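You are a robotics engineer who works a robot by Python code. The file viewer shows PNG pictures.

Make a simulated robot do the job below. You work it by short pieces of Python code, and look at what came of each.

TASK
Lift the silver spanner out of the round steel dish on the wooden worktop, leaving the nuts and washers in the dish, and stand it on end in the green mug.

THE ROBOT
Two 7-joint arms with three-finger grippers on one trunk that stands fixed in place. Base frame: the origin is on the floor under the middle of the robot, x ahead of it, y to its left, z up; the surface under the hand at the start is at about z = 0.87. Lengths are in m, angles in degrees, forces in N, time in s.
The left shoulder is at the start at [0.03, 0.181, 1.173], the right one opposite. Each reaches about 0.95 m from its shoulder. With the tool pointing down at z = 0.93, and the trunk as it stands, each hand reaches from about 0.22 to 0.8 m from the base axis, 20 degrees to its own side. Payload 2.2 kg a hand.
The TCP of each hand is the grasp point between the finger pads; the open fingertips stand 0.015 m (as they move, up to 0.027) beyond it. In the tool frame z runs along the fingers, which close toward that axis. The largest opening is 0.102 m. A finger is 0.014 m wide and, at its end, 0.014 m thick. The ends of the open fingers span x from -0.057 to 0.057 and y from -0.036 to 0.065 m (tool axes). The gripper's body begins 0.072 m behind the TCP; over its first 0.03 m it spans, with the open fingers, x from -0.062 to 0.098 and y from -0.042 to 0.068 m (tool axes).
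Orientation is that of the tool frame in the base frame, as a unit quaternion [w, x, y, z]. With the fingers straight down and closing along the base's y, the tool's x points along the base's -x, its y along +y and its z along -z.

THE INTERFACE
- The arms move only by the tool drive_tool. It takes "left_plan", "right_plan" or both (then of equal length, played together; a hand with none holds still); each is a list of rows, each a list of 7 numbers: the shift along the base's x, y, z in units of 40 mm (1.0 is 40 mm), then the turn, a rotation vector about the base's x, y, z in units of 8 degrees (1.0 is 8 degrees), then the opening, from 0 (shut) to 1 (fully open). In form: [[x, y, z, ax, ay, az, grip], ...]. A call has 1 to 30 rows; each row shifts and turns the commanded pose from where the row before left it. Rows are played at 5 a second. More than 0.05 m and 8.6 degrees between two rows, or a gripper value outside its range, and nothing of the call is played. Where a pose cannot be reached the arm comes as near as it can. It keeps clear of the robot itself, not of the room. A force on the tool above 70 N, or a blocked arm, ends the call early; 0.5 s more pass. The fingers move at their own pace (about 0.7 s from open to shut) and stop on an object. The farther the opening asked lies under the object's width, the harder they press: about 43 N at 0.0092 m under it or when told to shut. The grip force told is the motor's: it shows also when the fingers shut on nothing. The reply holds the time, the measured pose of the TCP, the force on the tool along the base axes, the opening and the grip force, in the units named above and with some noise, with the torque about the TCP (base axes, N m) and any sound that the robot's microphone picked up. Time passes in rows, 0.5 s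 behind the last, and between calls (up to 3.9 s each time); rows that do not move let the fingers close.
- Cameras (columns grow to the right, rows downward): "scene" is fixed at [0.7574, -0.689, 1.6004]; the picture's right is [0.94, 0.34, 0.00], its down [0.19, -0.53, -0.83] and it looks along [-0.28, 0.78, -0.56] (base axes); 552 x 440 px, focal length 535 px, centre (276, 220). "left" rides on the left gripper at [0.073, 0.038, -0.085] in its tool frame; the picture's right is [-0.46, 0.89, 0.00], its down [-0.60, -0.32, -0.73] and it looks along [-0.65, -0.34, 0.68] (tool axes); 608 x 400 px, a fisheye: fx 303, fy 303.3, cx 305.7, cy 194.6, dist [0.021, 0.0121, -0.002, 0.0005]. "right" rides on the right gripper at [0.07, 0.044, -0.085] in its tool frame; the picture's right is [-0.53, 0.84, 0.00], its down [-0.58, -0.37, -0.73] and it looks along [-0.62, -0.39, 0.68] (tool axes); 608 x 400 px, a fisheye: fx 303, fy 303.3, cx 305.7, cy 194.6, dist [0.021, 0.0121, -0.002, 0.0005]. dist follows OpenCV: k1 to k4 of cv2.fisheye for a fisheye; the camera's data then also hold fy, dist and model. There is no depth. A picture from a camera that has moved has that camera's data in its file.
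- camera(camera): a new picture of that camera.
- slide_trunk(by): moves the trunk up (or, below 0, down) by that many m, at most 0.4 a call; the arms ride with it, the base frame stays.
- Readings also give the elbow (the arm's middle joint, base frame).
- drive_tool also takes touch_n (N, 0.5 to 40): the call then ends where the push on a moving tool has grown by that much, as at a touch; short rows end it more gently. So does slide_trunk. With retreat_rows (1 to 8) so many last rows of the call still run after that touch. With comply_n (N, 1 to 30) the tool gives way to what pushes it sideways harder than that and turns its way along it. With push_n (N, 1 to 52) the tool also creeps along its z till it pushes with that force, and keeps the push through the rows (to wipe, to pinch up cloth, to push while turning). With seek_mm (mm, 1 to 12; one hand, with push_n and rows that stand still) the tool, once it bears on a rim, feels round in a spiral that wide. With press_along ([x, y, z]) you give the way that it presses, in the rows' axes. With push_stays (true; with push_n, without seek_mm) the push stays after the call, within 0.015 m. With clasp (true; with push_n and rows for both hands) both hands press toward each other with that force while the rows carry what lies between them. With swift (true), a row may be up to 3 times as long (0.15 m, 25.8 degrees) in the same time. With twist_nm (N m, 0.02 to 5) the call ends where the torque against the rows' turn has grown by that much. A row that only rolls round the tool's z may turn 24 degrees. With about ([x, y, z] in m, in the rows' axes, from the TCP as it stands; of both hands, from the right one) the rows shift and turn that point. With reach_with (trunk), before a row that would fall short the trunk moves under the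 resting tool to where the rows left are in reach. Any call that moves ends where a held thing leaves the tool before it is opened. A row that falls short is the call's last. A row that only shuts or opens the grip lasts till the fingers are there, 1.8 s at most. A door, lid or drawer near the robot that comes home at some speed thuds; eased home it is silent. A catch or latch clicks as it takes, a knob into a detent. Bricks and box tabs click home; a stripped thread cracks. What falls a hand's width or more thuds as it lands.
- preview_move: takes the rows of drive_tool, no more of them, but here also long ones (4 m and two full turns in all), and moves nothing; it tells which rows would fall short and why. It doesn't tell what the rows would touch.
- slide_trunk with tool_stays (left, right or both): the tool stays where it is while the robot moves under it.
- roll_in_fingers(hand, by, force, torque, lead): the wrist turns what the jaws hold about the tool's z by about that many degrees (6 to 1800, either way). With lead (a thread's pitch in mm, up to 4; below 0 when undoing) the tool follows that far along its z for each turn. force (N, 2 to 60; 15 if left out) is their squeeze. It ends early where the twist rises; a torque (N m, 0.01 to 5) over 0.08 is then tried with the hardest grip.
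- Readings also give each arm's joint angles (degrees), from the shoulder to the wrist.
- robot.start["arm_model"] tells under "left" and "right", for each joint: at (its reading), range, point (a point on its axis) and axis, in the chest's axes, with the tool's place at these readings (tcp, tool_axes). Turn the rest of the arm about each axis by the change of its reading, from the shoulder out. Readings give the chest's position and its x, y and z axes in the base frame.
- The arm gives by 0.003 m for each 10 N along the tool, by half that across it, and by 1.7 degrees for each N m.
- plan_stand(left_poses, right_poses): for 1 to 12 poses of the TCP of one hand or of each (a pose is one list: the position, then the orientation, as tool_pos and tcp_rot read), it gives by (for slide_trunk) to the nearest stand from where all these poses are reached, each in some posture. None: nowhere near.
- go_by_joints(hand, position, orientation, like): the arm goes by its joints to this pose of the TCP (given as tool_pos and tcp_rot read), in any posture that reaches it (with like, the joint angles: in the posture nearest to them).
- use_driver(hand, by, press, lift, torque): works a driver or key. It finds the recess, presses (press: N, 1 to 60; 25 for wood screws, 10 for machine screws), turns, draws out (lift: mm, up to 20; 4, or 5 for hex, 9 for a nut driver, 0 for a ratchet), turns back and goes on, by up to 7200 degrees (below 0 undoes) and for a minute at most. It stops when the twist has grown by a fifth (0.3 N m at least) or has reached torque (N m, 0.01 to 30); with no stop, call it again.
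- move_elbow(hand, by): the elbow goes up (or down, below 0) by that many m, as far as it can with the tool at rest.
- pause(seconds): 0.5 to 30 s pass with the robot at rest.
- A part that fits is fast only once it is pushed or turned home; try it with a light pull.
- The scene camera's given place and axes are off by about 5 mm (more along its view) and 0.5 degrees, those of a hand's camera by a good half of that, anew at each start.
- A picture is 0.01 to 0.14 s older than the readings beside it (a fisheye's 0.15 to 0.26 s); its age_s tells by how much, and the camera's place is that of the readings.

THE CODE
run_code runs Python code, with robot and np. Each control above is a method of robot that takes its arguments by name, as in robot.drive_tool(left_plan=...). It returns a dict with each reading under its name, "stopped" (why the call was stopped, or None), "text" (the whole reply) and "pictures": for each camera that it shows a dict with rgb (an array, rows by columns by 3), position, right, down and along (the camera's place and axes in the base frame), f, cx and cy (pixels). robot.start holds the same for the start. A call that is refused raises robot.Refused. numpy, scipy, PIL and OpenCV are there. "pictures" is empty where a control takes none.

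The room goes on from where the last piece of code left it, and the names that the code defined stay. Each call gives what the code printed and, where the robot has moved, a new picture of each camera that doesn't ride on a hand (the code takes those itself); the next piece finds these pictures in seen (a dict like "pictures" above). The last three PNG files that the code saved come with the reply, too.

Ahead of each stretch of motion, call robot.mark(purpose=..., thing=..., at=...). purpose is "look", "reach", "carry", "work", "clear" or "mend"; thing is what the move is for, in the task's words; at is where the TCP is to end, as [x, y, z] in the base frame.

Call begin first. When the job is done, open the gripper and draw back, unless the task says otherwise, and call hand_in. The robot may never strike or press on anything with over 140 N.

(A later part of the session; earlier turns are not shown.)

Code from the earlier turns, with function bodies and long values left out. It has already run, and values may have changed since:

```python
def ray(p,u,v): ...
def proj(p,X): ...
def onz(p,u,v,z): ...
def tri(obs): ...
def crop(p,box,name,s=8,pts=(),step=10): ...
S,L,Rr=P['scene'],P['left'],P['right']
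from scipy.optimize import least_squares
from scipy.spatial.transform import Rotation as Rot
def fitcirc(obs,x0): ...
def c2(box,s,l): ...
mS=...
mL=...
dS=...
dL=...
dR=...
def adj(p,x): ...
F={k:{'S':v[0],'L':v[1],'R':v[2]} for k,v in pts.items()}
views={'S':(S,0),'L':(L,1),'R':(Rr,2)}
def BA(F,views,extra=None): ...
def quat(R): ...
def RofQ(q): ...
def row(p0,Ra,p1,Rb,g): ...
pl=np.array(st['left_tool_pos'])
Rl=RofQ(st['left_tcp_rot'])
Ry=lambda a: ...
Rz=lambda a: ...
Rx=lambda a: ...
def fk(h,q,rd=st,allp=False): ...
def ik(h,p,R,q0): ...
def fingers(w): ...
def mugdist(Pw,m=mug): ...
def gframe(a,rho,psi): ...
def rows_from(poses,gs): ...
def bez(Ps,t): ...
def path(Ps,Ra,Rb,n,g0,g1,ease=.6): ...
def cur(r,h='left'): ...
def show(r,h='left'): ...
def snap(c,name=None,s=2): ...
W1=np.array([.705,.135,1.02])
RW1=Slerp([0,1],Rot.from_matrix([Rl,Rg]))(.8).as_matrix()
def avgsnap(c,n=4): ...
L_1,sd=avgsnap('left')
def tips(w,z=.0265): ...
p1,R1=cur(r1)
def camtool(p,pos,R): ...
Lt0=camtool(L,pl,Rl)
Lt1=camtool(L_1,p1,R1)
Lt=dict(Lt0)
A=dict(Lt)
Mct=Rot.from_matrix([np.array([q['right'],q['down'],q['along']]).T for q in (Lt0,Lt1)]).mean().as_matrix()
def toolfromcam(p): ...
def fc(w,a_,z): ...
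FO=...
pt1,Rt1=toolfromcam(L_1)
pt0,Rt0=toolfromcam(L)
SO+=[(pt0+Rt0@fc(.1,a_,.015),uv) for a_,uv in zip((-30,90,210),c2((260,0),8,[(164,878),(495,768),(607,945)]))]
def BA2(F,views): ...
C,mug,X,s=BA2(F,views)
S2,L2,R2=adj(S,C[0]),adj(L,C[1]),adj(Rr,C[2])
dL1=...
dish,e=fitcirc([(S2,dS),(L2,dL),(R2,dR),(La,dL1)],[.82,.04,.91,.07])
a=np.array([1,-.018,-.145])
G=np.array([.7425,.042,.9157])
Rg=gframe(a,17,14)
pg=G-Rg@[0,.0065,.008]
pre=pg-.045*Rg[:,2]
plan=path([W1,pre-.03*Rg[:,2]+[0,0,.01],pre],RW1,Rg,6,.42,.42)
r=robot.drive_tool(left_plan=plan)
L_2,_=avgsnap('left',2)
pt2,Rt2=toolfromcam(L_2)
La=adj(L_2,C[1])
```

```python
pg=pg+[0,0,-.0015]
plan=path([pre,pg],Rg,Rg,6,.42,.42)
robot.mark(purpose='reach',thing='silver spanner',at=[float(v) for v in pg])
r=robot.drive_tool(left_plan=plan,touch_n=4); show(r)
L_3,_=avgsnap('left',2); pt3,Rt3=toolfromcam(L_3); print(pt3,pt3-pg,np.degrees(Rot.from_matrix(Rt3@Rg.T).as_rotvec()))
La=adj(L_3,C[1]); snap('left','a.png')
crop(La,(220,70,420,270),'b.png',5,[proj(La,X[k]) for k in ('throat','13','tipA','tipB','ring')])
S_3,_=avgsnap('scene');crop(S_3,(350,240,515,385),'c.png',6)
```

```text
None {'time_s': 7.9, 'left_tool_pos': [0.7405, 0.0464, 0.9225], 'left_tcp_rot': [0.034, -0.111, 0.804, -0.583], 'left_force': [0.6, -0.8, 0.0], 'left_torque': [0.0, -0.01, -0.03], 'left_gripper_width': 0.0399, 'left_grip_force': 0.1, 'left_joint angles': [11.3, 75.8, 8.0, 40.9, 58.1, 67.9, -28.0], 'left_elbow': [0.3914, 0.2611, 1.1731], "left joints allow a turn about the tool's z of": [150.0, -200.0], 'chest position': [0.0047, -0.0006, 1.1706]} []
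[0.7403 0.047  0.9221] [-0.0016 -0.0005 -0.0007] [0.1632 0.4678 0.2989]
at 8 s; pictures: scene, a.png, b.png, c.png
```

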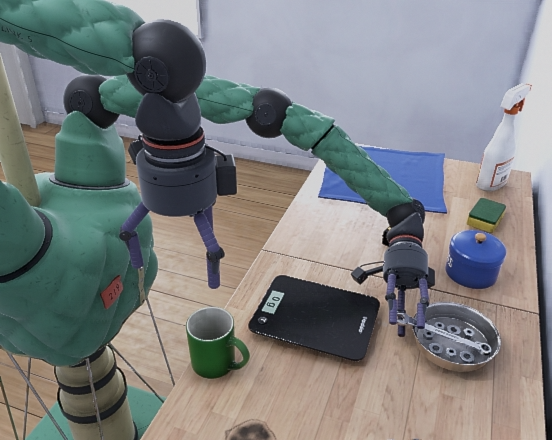

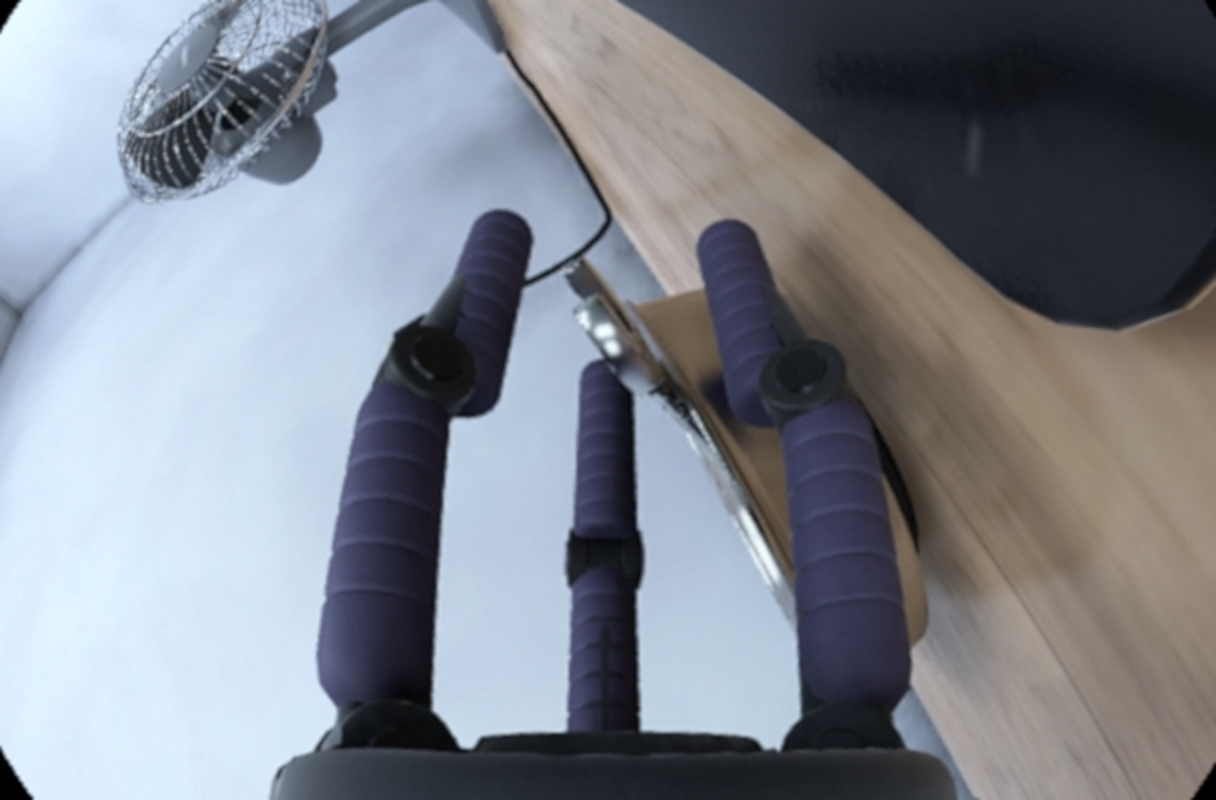

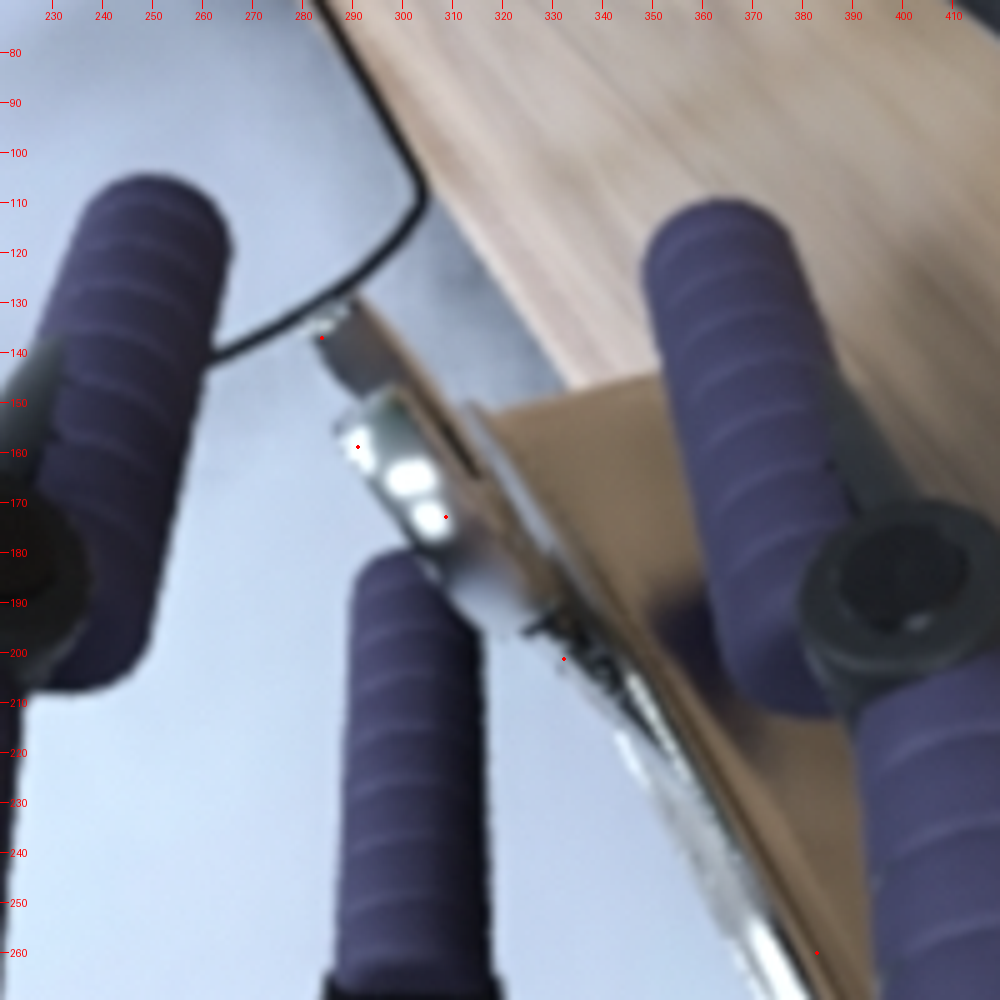

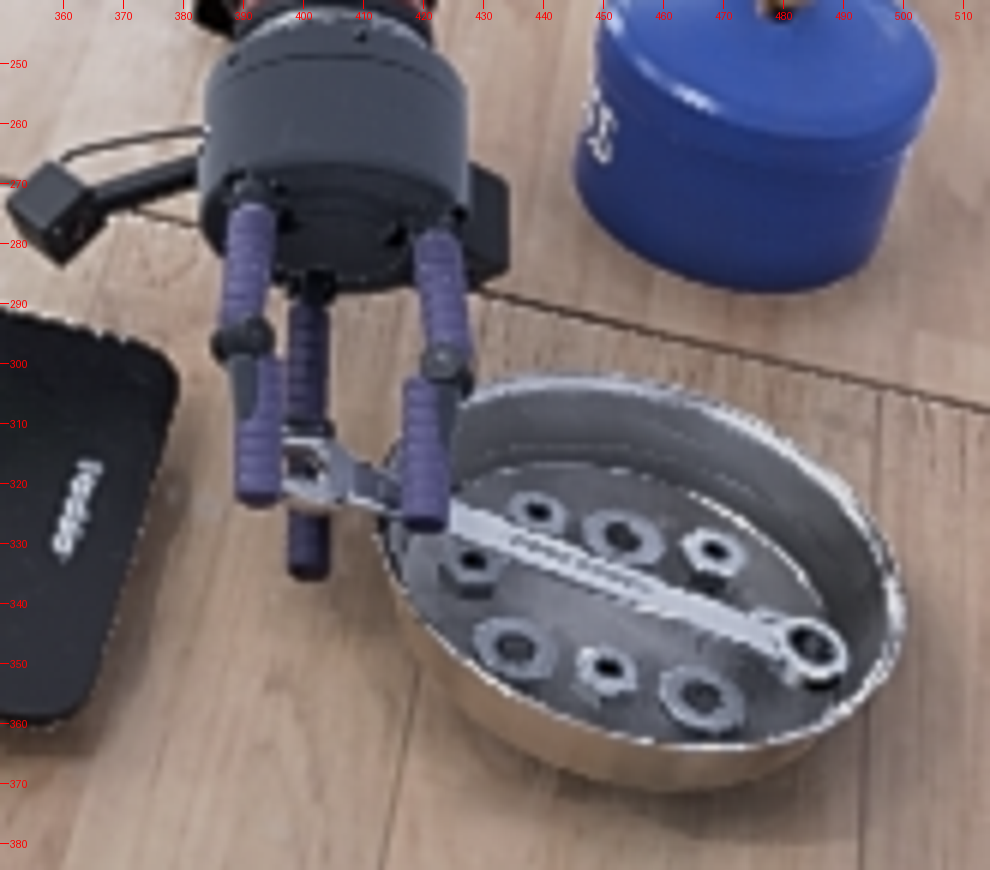

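```python
for k in ('tipA','tipB','throat','13','ring'): print(k,Rt3.T@(X[k]-pt3))
pg=pg+[.0025,0,0]
robot.mark(purpose='reach',thing='silver spanner',at=[float(v) for v in pg])
plan=[[.00125/.04,0,0,0,0,0,.33],[.00125/.04,0,0,0,0,0,.26]]+[[0,0,0,0,0,0,g] for g in (.2,.15,.08,0,0)]
r=robot.drive_tool(left_plan=plan); print(r['text'])
L_4,_=avgsnap('left',2);snap('left','a.png')
crop(L_4,(220,70,480,330),'b.png',4)
S_4,_=avgsnap('scene');crop(S_4,(350,240,515,385),'c.png',6)
```

```text
tipA [ 0.0173  0.0032 -0.0038]
tipB [ 0.0162 -0.0012  0.013 ]
throat [0.0005 0.0015 0.0062]
13 [-0.0237  0.0015  0.0103]
ring [-0.1386 -0.0014  0.0394]
time_s: 10.1
left_tool_pos: [0.7425, 0.0464, 0.9234]
left_tcp_rot: [0.035, -0.11, 0.803, -0.585]
left_force: [-0.2, -0.6, 0.2]
left_mean force: [-0.3, 0.1, 0.06]
left_torque: [-0.02, 0.05, 0.0]
left_gripper_width: 0.0081
left_grip_force: 39.2
left_joint angles: [11.3, 76.3, 7.6, 40.2, 58.2, 68.2, -27.9]
left_elbow: [0.3963, 0.2578, 1.1717]
right_tool_pos: [0.484, -0.2472, 1.2113]
right_tcp_rot: [-0.001, 0.0, 1.0, -0.001]
right_force: [-0.3, -0.1, 0.7]
right_mean force: [0.03, -0.01, 0.09]
right_torque: [0.03, -0.01, -0.01]
right_gripper_width: 0.0994
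right_grip_force: 0.0
right_joint angles: [-3.8, 6.7, 10.0, 92.6, -20.9, 73.1, 10.3]
right_elbow: [0.1407, -0.2964, 1.5068]
left joints allow a turn about the tool's z of: [150.0, -200.0]
trunk travel left (down, up): [-0.257, 0.283]
chest position: [0.0048, -0.0006, 1.1706]
chest axes: [[1.0, 0.0, -0.0037], [0.0, 1.0, 0.0002], [0.0037, -0.0002, 1.0]]
at 10 s; pictures: scene, a.png, b.png, c.png
```

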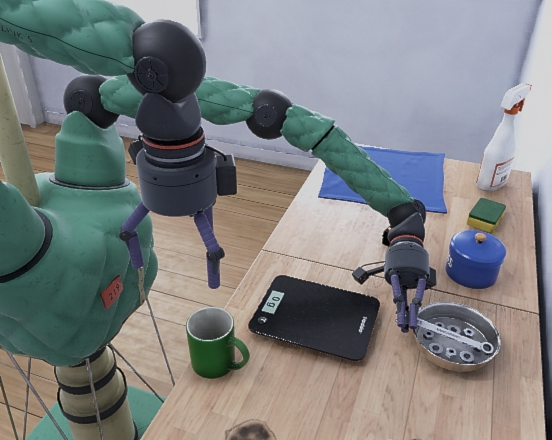

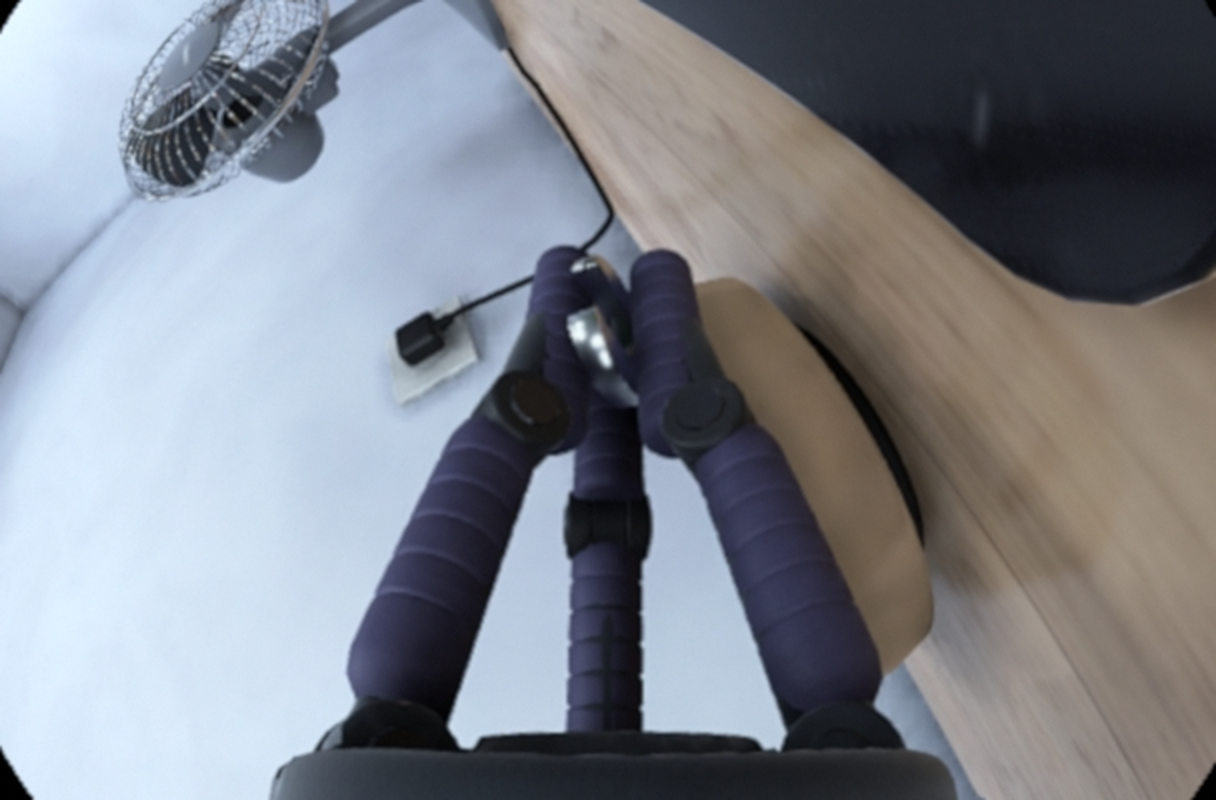

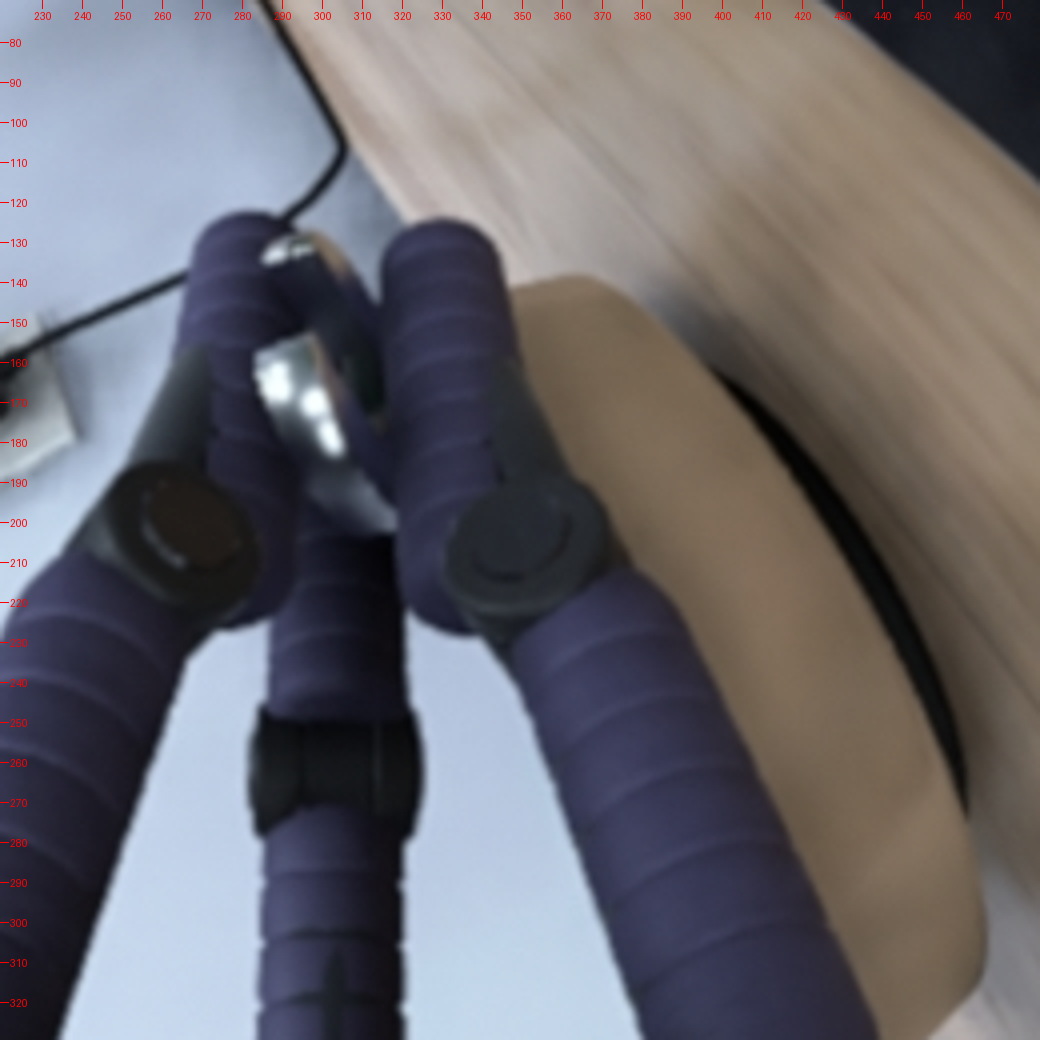

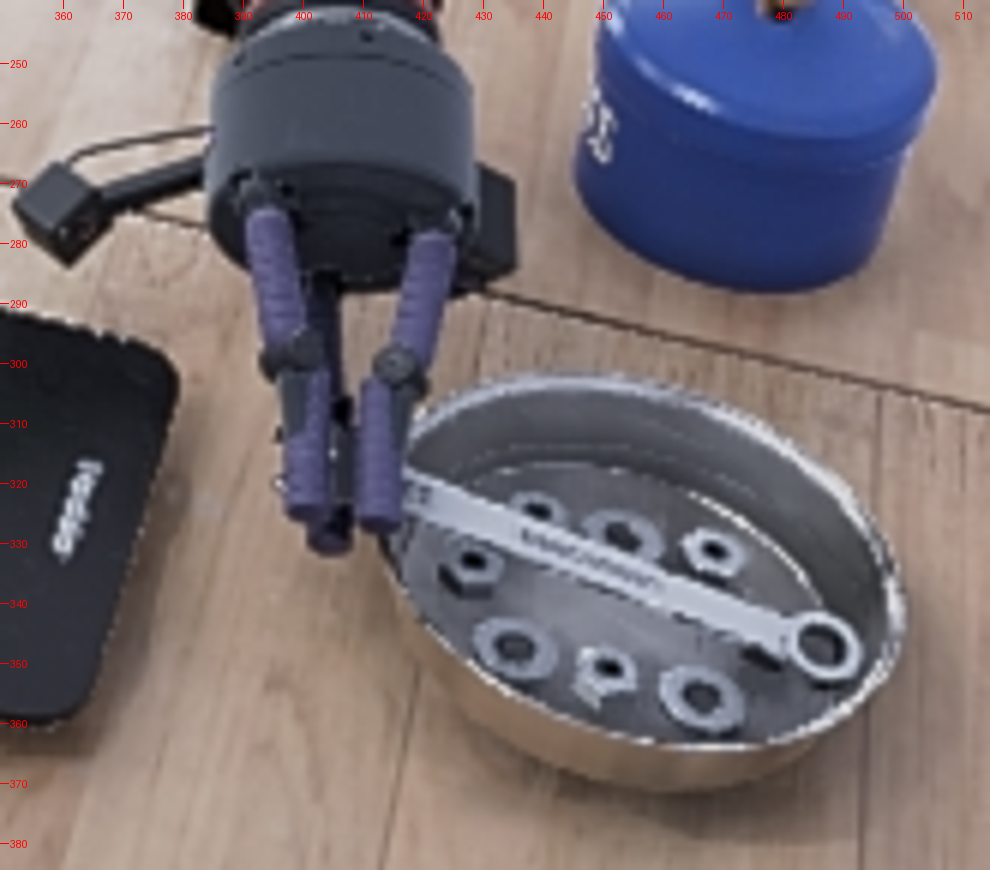

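```python
p5=pg+[-.002,0,.022]
robot.mark(purpose='carry',thing='silver spanner',at=[float(v) for v in p5])
r=robot.drive_tool(left_plan=path([pg,p5],Rg,Rg,5,0,0)); show(r)
L_5,_=avgsnap('left',2);snap('left','a.png')
S_5,_=avgsnap('scene');crop(S_5,(350,240,515,385),'c.png',6)
```

```text
None {'time_s': 11.5, 'left_tool_pos': [0.7405, 0.0476, 0.9449], 'left_tcp_rot': [0.035, -0.109, 0.803, -0.585], 'left_force': [0.0, 0.4, -1.3], 'left_torque': [0.0, 0.0, -0.01], 'left_gripper_width': 0.0075, 'left_grip_force': 39.3, 'left_joint angles': [10.7, 72.6, 8.7, 43.1, 58.4, 67.8, -27.7], 'left_elbow': [0.3953, 0.2629, 1.1954], "left joints allow a turn about the tool's z of": [150.0, -200.0], 'chest position': [0.0048, -0.0006, 1.1706]} []
at 11 s; pictures: scene, a.png, c.png
```

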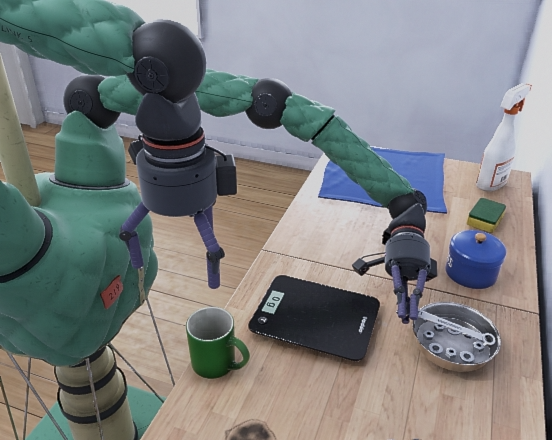

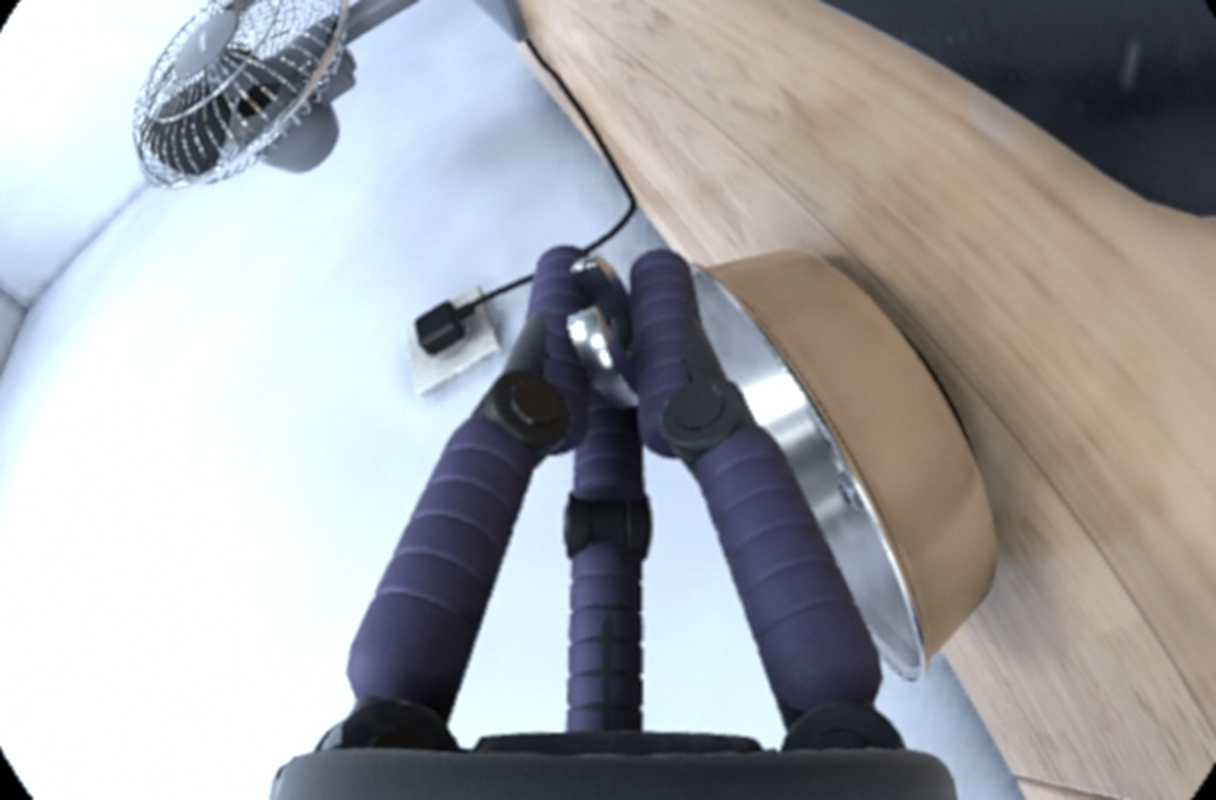

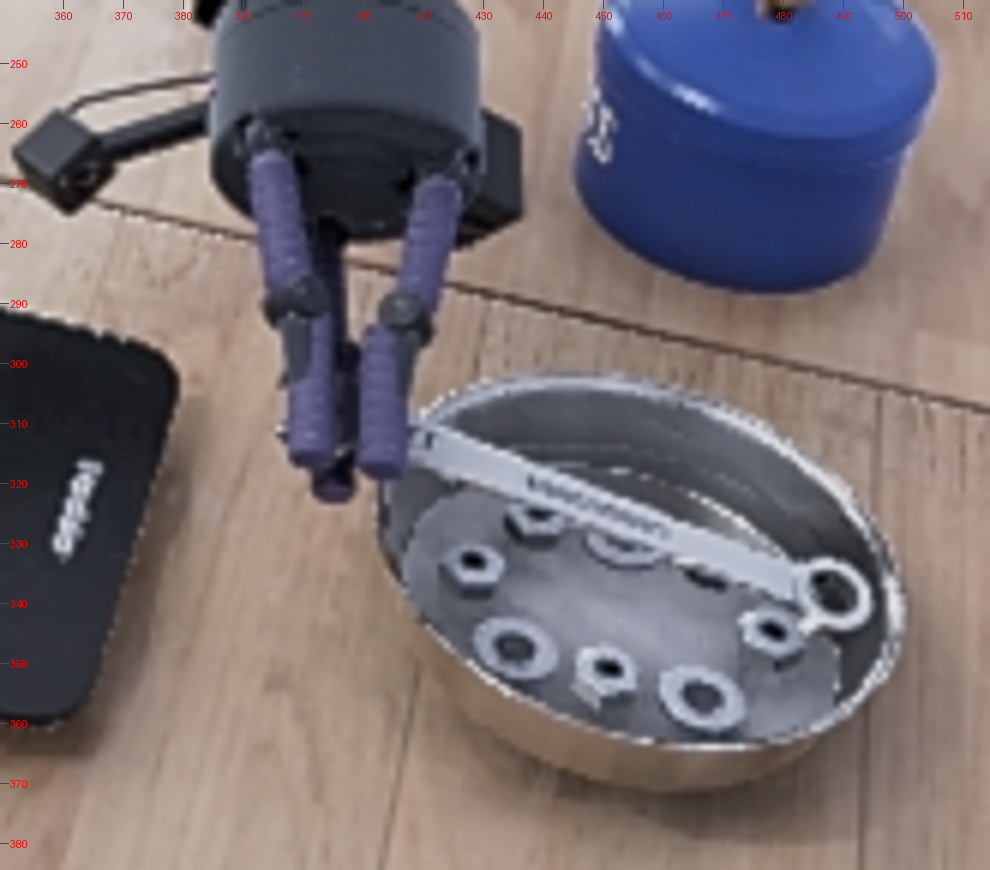

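```python
R_5,_=avgsnap('right'); crop(R_5,(495,50,608,165),'a.png',9)
pt5,Rt5=toolfromcam(L_5); p5m=(pt5+cur(r)[0])/2; print(p5m,p5)
Sa=adj(S_5,C[0]); uvS=c2((350,240),6,[(833,594)])[0]
o,d=ray(Sa,*uvS)
for z in (.918,.922,.926,.93): print(z,onz(Sa,*uvS,z),Rt5.T@(onz(Sa,*uvS,z)-p5m),proj(adj(R_5,C[2]),onz(Sa,*uvS,z)),proj(R2,onz(Sa,*uvS,z)))
```

```text
[0.7406 0.047  0.9448] [0.7424 0.0475 0.9449]
0.918 [0.8844 0.0439 0.918 ] [-0.1412  0.005   0.038 ] [546.8764 142.8308] [548.0623 143.1735]
0.922 [0.8837 0.0396 0.922 ] [-0.1393  0.      0.0406] [546.1406 144.6996] [547.3293 145.0407]
0.926 [0.8829 0.0353 0.926 ] [-0.1373 -0.0049  0.0432] [545.3905 146.5913] [546.5822 146.9306]
0.93 [0.8822 0.031  0.93  ] [-0.1354 -0.0099  0.0458] [544.6259 148.5061] [545.8205 148.8437]
at 11 s; pictures: a.png
```

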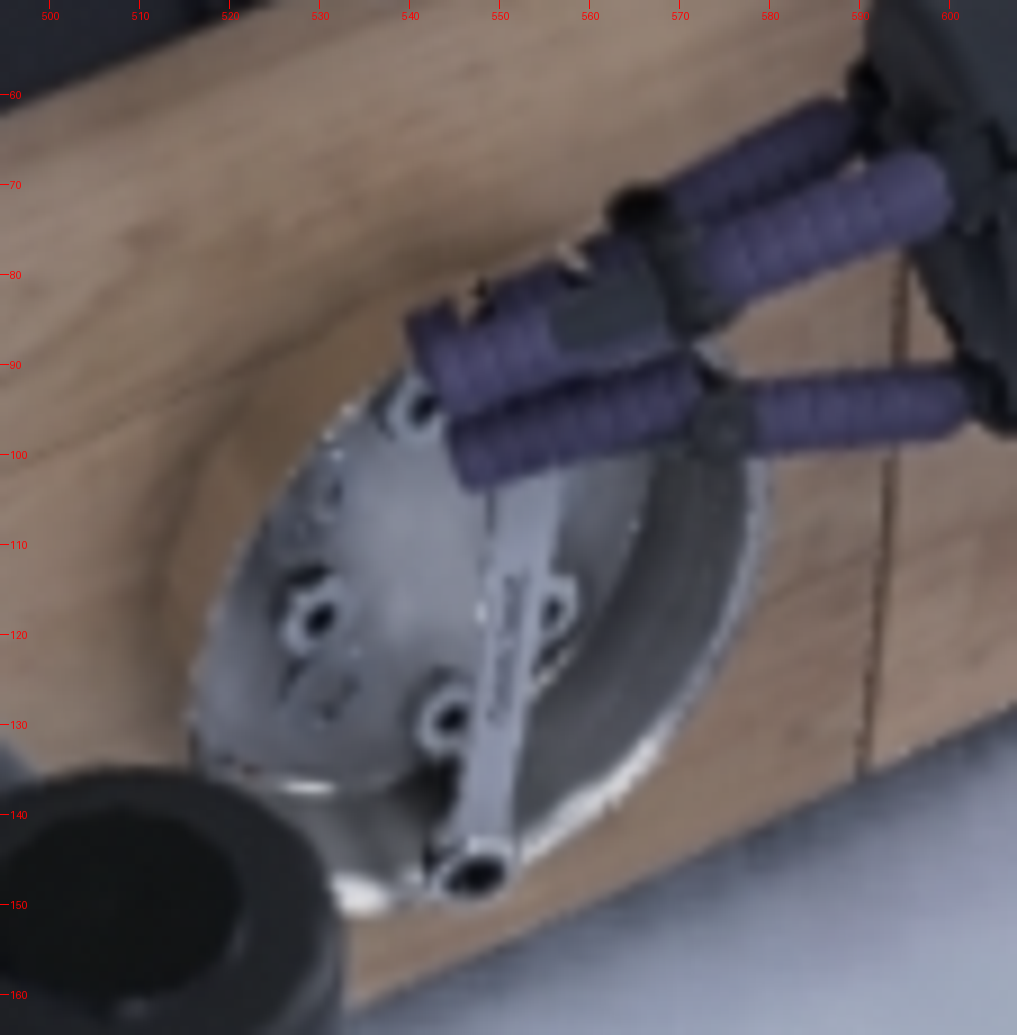

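```python
ring_t=np.array([-.138,.001,.042]);head_t=np.array([.002,.003,.006]); d_t=(ring_t-head_t)/np.linalg.norm(ring_t-head_t)
n_t=np.array([0,1.,0]);n_t-=d_t*(n_t@d_t);n_t/=np.linalg.norm(n_t); Bt=np.array([d_t,n_t,np.cross(d_t,n_t)]).T
def Rplace(lean,yaw=0):
    d=np.array([0,0,-1.]);n=np.array([-1.,0,0]); return Rz(yaw)@Ry(lean)@np.array([d,n,np.cross(d,n)]).T@Bt.T
Rh=Rplace(3); ringh=np.array([mug[0]-.002,mug[1],.992]); ph=ringh-Rh@ring_t
Rf=Rplace(20); pf=np.array([mug[0],mug[1],.884])-Rf@ring_t
print(ph,Rh,pf,Rf)
Ps=[p5m,p5m+[-.02,0,.13],ph+[.07,.05,.03],ph]
n=20
plan=path(Ps,Rt5,Rh,n,0,0)
p=p5m.copy();R=Rt5.copy();q=np.array(r['left_joint angles'])
for w in plan:
    p=p+np.array(w[:3])*.04;R=Rot.from_rotvec(np.radians(np.array(w[3:6])*8)).as_matrix()@R
    q,e=ik('left',p,R,q); print(p,p+R@ring_t,q,e)
print(ik('left',pf,Rf,q))
print(np.abs(plan).max(0),robot.preview_move(left_plan=plan+[row(ph,Rh,pf,Rf,0)])['text'])
```

```text
[ 0.4535 -0.1233  1.1357] [[ 0.0641 -0.9978 -0.0165]
 [-0.249  -0.     -0.9685]
 [ 0.9664  0.0661 -0.2485]] [ 0.497  -0.1233  1.0184] [[ 0.3438 -0.9349 -0.0884]
 [-0.249  -0.     -0.9685]
 [ 0.9054  0.355  -0.2328]]
[0.7388 0.0468 0.9542] [0.8798 0.0389 0.9251] [ 10.5  72.8   7.8  42.6  57.7  68.3 -24.2] 0.0
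[0.7355 0.0459 0.9666] [0.8751 0.039  0.9307] [ 10.1  70.7   8.1  44.6  57.5  68.1 -21.2] 0.0
[0.7301 0.0438 0.9813] [0.8674 0.0381 0.9373] [  9.6  67.9   8.6  47.3  57.4  67.9 -17.7] 0.0
[0.7221 0.0402 0.9977] [0.8562 0.0358 0.9446] [  8.9  64.6   9.3  50.7  57.4  67.5 -13.9] 0.0
[0.7112 0.0348 1.0154] [0.8409 0.0317 0.9523] [ 8.  60.8 10.1 54.7 57.6 66.8 -9.9] 0.0
[0.6972 0.0275 1.0336] [0.8213 0.0255 0.96  ] [ 7.  56.7 11.  59.2 58.  66.1 -5.6] 0.0
[0.6803 0.0182 1.0517] [0.7974 0.0173 0.9676] [ 5.8 52.5 12.  64.  58.6 65.1 -1.2] 0.0
[0.6606 0.007  1.0692] [0.7696 0.007  0.9747] [ 4.5 48.2 13.  69.  59.4 64.1  3.2] 0.0
[ 0.6389 -0.0056  1.0856] [ 0.7384 -0.0051  0.9812] [ 3.  44.  14.  74.1 60.5 63.   7.7] 0.0
[ 0.6158 -0.0194  1.1003] [ 0.7048 -0.0185  0.9868] [ 1.4 40.  14.9 79.  61.9 61.9 12.1] 0.0
[ 0.592  -0.0338  1.1129] [ 0.6697 -0.0329  0.9914] [-0.3 36.4 15.8 83.8 63.5 60.7 16.4] 0.0
[ 0.5684 -0.0483  1.1233] [ 0.6343 -0.0477  0.995 ] [-2.  33.2 16.6 88.2 65.3 59.6 20.5] 0.0
[ 0.5458 -0.0624  1.1313] [ 0.5997 -0.0623  0.9975] [-3.8 30.5 17.4 92.1 67.3 58.6 24.3] 0.0
[ 0.5249 -0.0757  1.1369] [ 0.5668 -0.0764  0.9988] [-5.4 28.3 18.2 95.6 69.4 57.7 27.7] 0.0
[ 0.5063 -0.0877  1.1401] [ 0.5366 -0.0893  0.9991] [-6.9 26.6 18.9 98.5 71.6 57.  30.6] 0.0
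[ 0.4902 -0.0982  1.1414] [ 0.5098 -0.1008  0.9985] [ -8.2  25.4  19.5 100.9  73.7  56.4  33.2] 0.0
[ 0.477  -0.1071  1.1411] [ 0.4869 -0.1107  0.9972] [ -9.3  24.7  20.1 102.8  75.7  56.   35.3] 0.0
[ 0.4666 -0.1141  1.1397] [ 0.4681 -0.1188  0.9955] [-10.2  24.3  20.6 104.2  77.4  55.8  37.1] 0.0
[ 0.4588 -0.1195  1.1377] [ 0.4534 -0.1251  0.9937] [-10.8  24.1  21.  105.2  78.8  55.6  38.4] 0.0
[ 0.4535 -0.1233  1.1357] [ 0.4429 -0.1296  0.992 ] [-11.2  24.1  21.3 105.8  79.8  55.6  39.4] 0.0
(array([-5. , 44.6, 20.1, 91.8, 74.4, 60.1, 50.9]), np.float64(0.0))
[0.5946 0.3628 0.455  0.0877 0.6871 0.1255 0.    ] every row is in reach
at 11 s; pictures: scene
```

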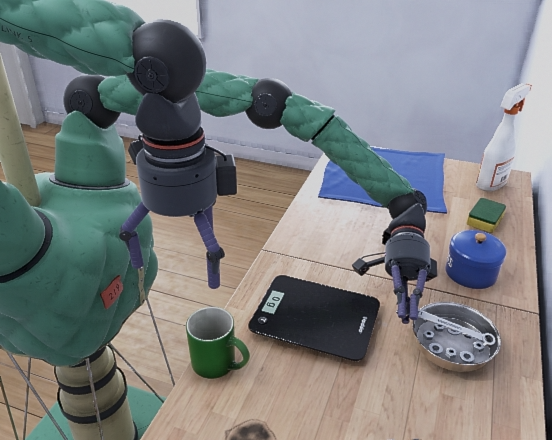

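```python
robot.mark(purpose='carry',thing='silver spanner',at=[float(v) for v in ph])
r=robot.drive_tool(left_plan=plan); show(r)
L_6,_=avgsnap('left',3);S_6,_=avgsnap('scene'); pt6,Rt6=toolfromcam(L_6); p6=(pt6+cur(r)[0])/2; print(p6,ph,np.degrees(Rot.from_matrix(Rt6@Rh.T).as_rotvec()))
La=adj(L_6,C[1]);Sa=adj(S_6,C[0])
circ=lambda m,n=24:[np.array([m[0]+m[3]*np.cos(f),m[1]+m[3]*np.sin(f),m[2]]) for f in np.linspace(0,2*np.pi,n,endpoint=False)]
snap('left','a.png')
crop(Sa,(160,215,290,390),'b.png',6,[proj(Sa,p6+Rt6@ring_t)]+[proj(Sa,c) for c in circ(mug)])
crop(La,(230,160,390,340),'c.png',6,[proj(La,p6+Rt6@ring_t)]+[proj(La,c) for c in circ(mug)])
```

```text
None {'time_s': 16.5, 'left_tool_pos': [0.4542, -0.1248, 1.135], 'left_tcp_rot': [0.451, 0.57, -0.545, 0.417], 'left_force': [-0.4, 0.0, -1.0], 'left_torque': [0.01, 0.02, 0.01], 'left_gripper_width': 0.0075, 'left_grip_force': 39.3, 'left_joint angles': [-11.4, 22.5, 23.7, 105.0, 80.1, 55.7, 38.9], 'left_elbow': [0.2613, 0.232, 1.4464], "left joints allow a turn about the tool's z of": [220.0, -130.0], 'chest position': [0.0034, -0.0017, 1.1723]} []
[ 0.4541 -0.1244  1.135 ] [ 0.4535 -0.1233  1.1357] [-0.2424 -0.3244 -0.2249]
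at 17 s; pictures: scene, a.png, b.png, c.png
```

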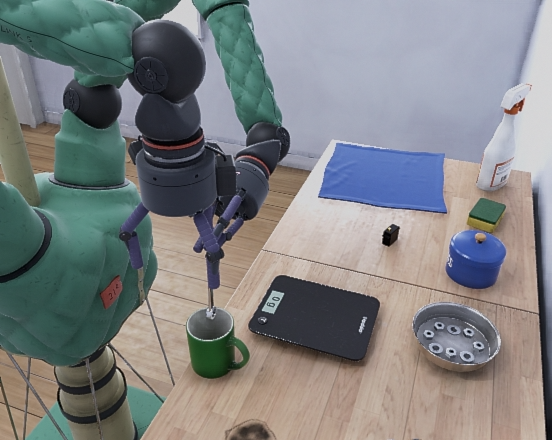

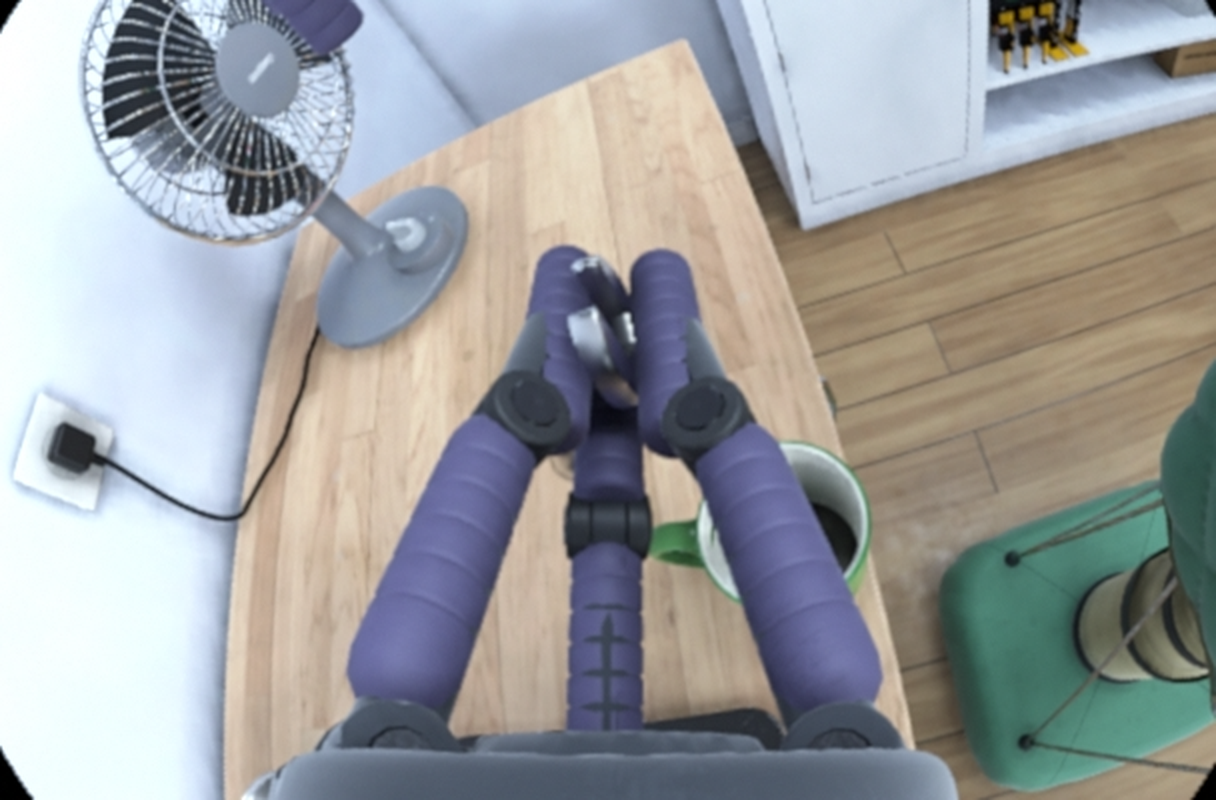

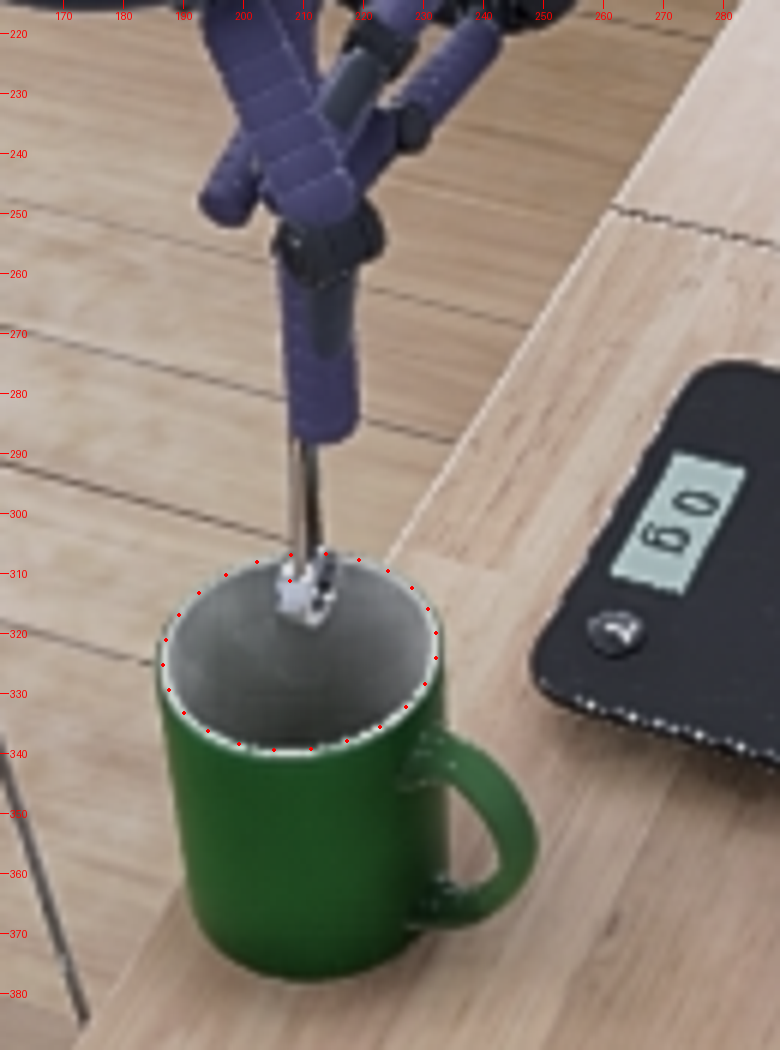

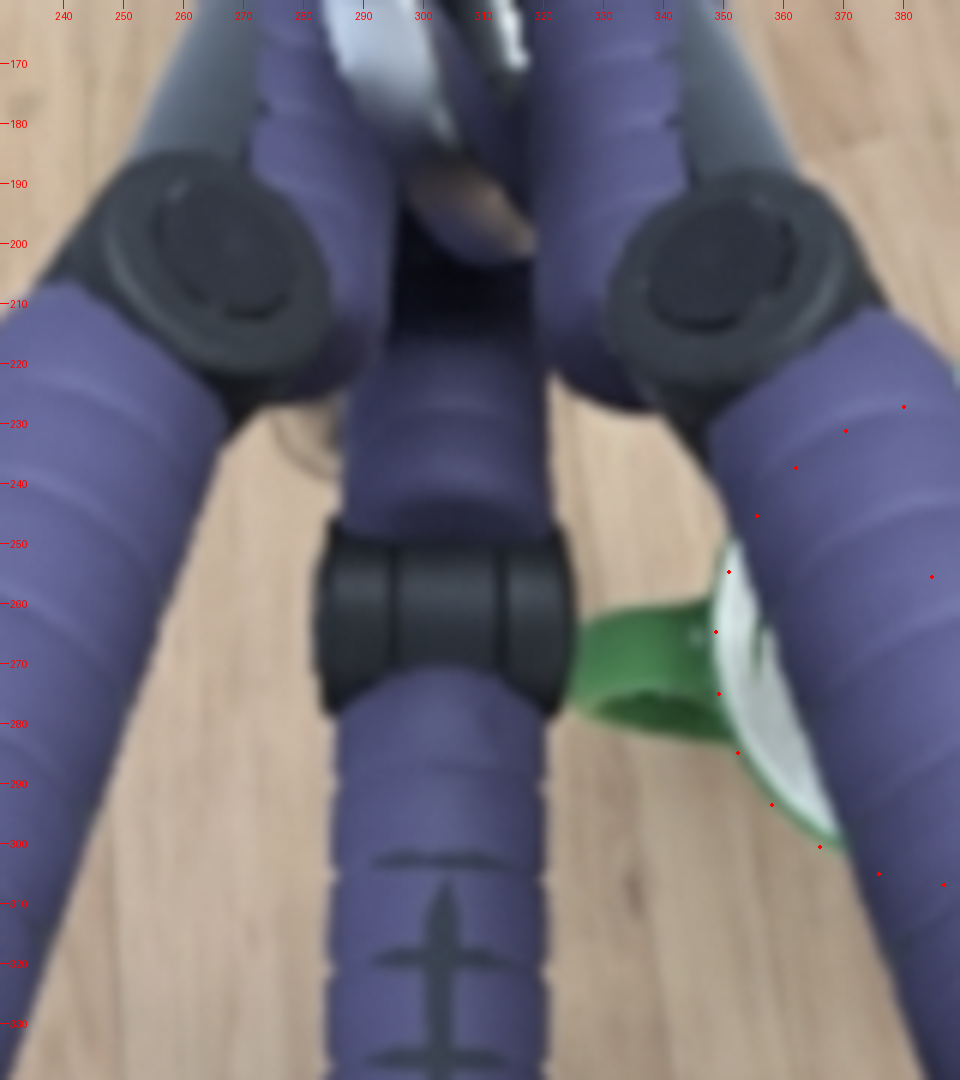

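```python
uv=c2((160,215),6,[(307,588)])[0]
pr_=p6+Rt6@ring_t; o,d=ray(Sa,*uv); obs=o+d*((pr_-o)@d); print(pr_,obs,Rt6.T@(obs-p6))
A=dict(La);A['rgb']=(255*(La['rgb']/255.)**.6).astype(np.uint8)
crop(A,(335,205,450,320),'c.png',8,[proj(La,c) for c in circ(mug)]+[proj(La,c) for c in circ([mug[0],mug[1],.875,.034])])
```

```text
[ 0.4443 -0.1313  0.9912] [ 0.449  -0.1305  0.9895] [-0.1396 -0.0038  0.0416]
at 17 s; pictures: c.png
```

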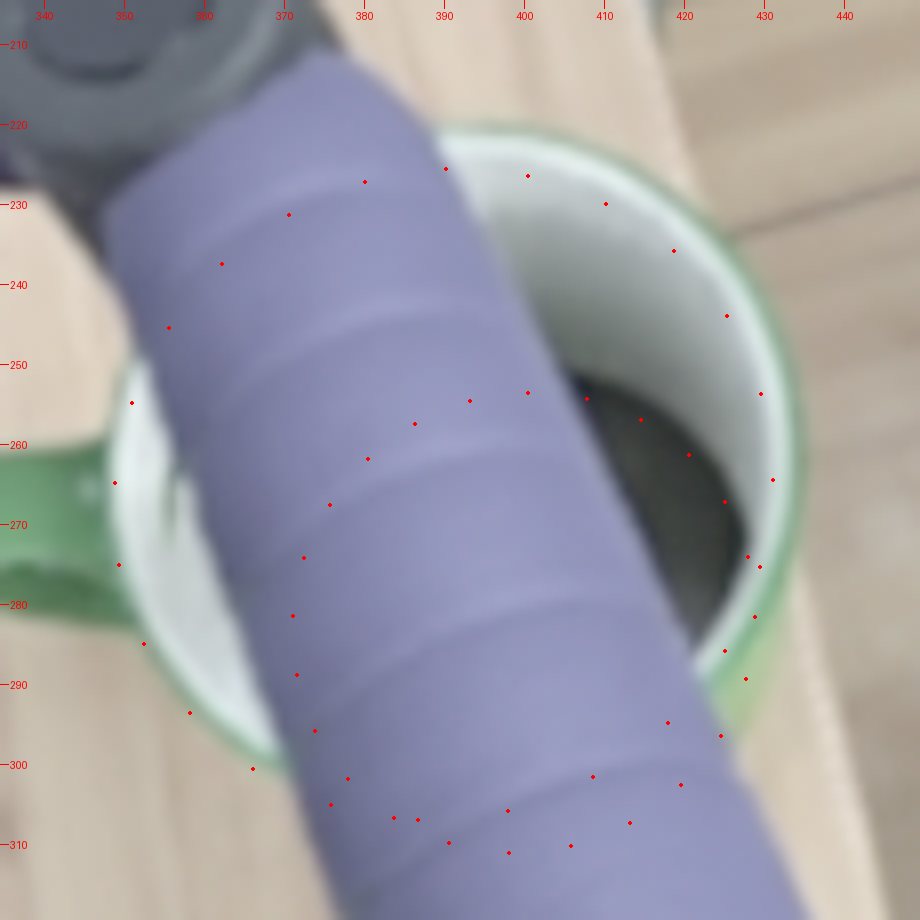

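```python
ring_t=np.array([-.1393,-.0033,.0418]); d_t=(ring_t-head_t)/np.linalg.norm(ring_t-head_t)
n_t=np.array([0,1.,0]);n_t-=d_t*(n_t@d_t);n_t/=np.linalg.norm(n_t); Bt=np.array([d_t,n_t,np.cross(d_t,n_t)]).T
Rf=Rplace(19.5); rf=np.array([.4442,-.1315,.897]); pf=rf-Rf@ring_t
plan=path([p6,pf],Rt6,Rf,9,0,0,ease=.8)
robot.mark(purpose='carry',thing='silver spanner',at=[float(v) for v in pf-[0,0,.012]])
r=robot.drive_tool(left_plan=plan); show(r); print(pf)
if r['stopped'] is None and r['left_force'][2]<2:
    r=robot.drive_tool(left_plan=[[0,0,-.0015/.04,0,0,0,0]]*13,touch_n=2); print(r['text'])
L_7,_=avgsnap('left',2);S_7,_=avgsnap('scene'); pt7,Rt7=toolfromcam(L_7); p7=(pt7+cur(r)[0])/2; print(p7,p7+Rt7@ring_t)
snap('left','a.png');Sa=adj(S_7,C[0])
crop(Sa,(160,235,310,390),'b.png',6,[proj(Sa,c) for c in circ(mug)])
```

```text
None {'time_s': 18.8, 'left_tool_pos': [0.4939, -0.1224, 1.033], 'left_tcp_rot': [0.532, 0.632, -0.466, 0.318], 'left_force': [0.1, -0.3, -1.1], 'left_torque': [-0.01, -0.02, 0.02], 'left_gripper_width': 0.0075, 'left_grip_force': 39.4, 'left_joint angles': [-5.9, 40.6, 22.5, 92.5, 74.5, 59.9, 53.4], 'left_elbow': [0.3354, 0.2179, 1.3645], "left joints allow a turn about the tool's z of": [230.0, -120.0], 'chest position': [0.0037, -0.0018, 1.1723]} []
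[ 0.4955 -0.1252  1.033 ]
time_s: 21.2
left_tool_pos: [0.4945, -0.1255, 1.0213]
left_tcp_rot: [0.531, 0.634, -0.464, 0.318]
left_force: [1.1, -0.2, 0.4]
left_torque: [-0.02, -0.01, 0.04]
left_gripper_width: 0.0075
left_grip_force: 38.6
left_joint angles: [-5.5, 41.9, 22.9, 91.6, 74.7, 59.8, 52.4]
left_elbow: [0.3391, 0.2153, 1.3566]
right_tool_pos: [0.4846, -0.2496, 1.2109]
right_tcp_rot: [-0.001, 0.0, 1.0, 0.0]
right_force: [-0.4, 0.0, 0.1]
right_torque: [-0.02, 0.01, 0.02]
right_gripper_width: 0.0994
right_grip_force: 0.1
right_joint angles: [-3.7, 6.8, 10.0, 92.5, -20.9, 73.1, 10.3]
right_elbow: [0.1444, -0.2937, 1.5102]
left joints allow a turn about the tool's z of: [240.0, -120.0]
trunk travel left (down, up): [-0.257, 0.283]
chest position: [0.0037, -0.0018, 1.1723]
chest axes: [[1.0, 0.0, -0.0032], [0.0, 1.0, 0.0007], [0.0032, -0.0007, 1.0]]
stopped in row 10 (left hand): the force on the tool changed by as much as was asked; the commanded pose now lies on the row's line, as far along as the tool got
[ 0.4948 -0.1248  1.0217] [ 0.4427 -0.1303  0.886 ]
at 21 s; pictures: scene, a.png, b.png
```

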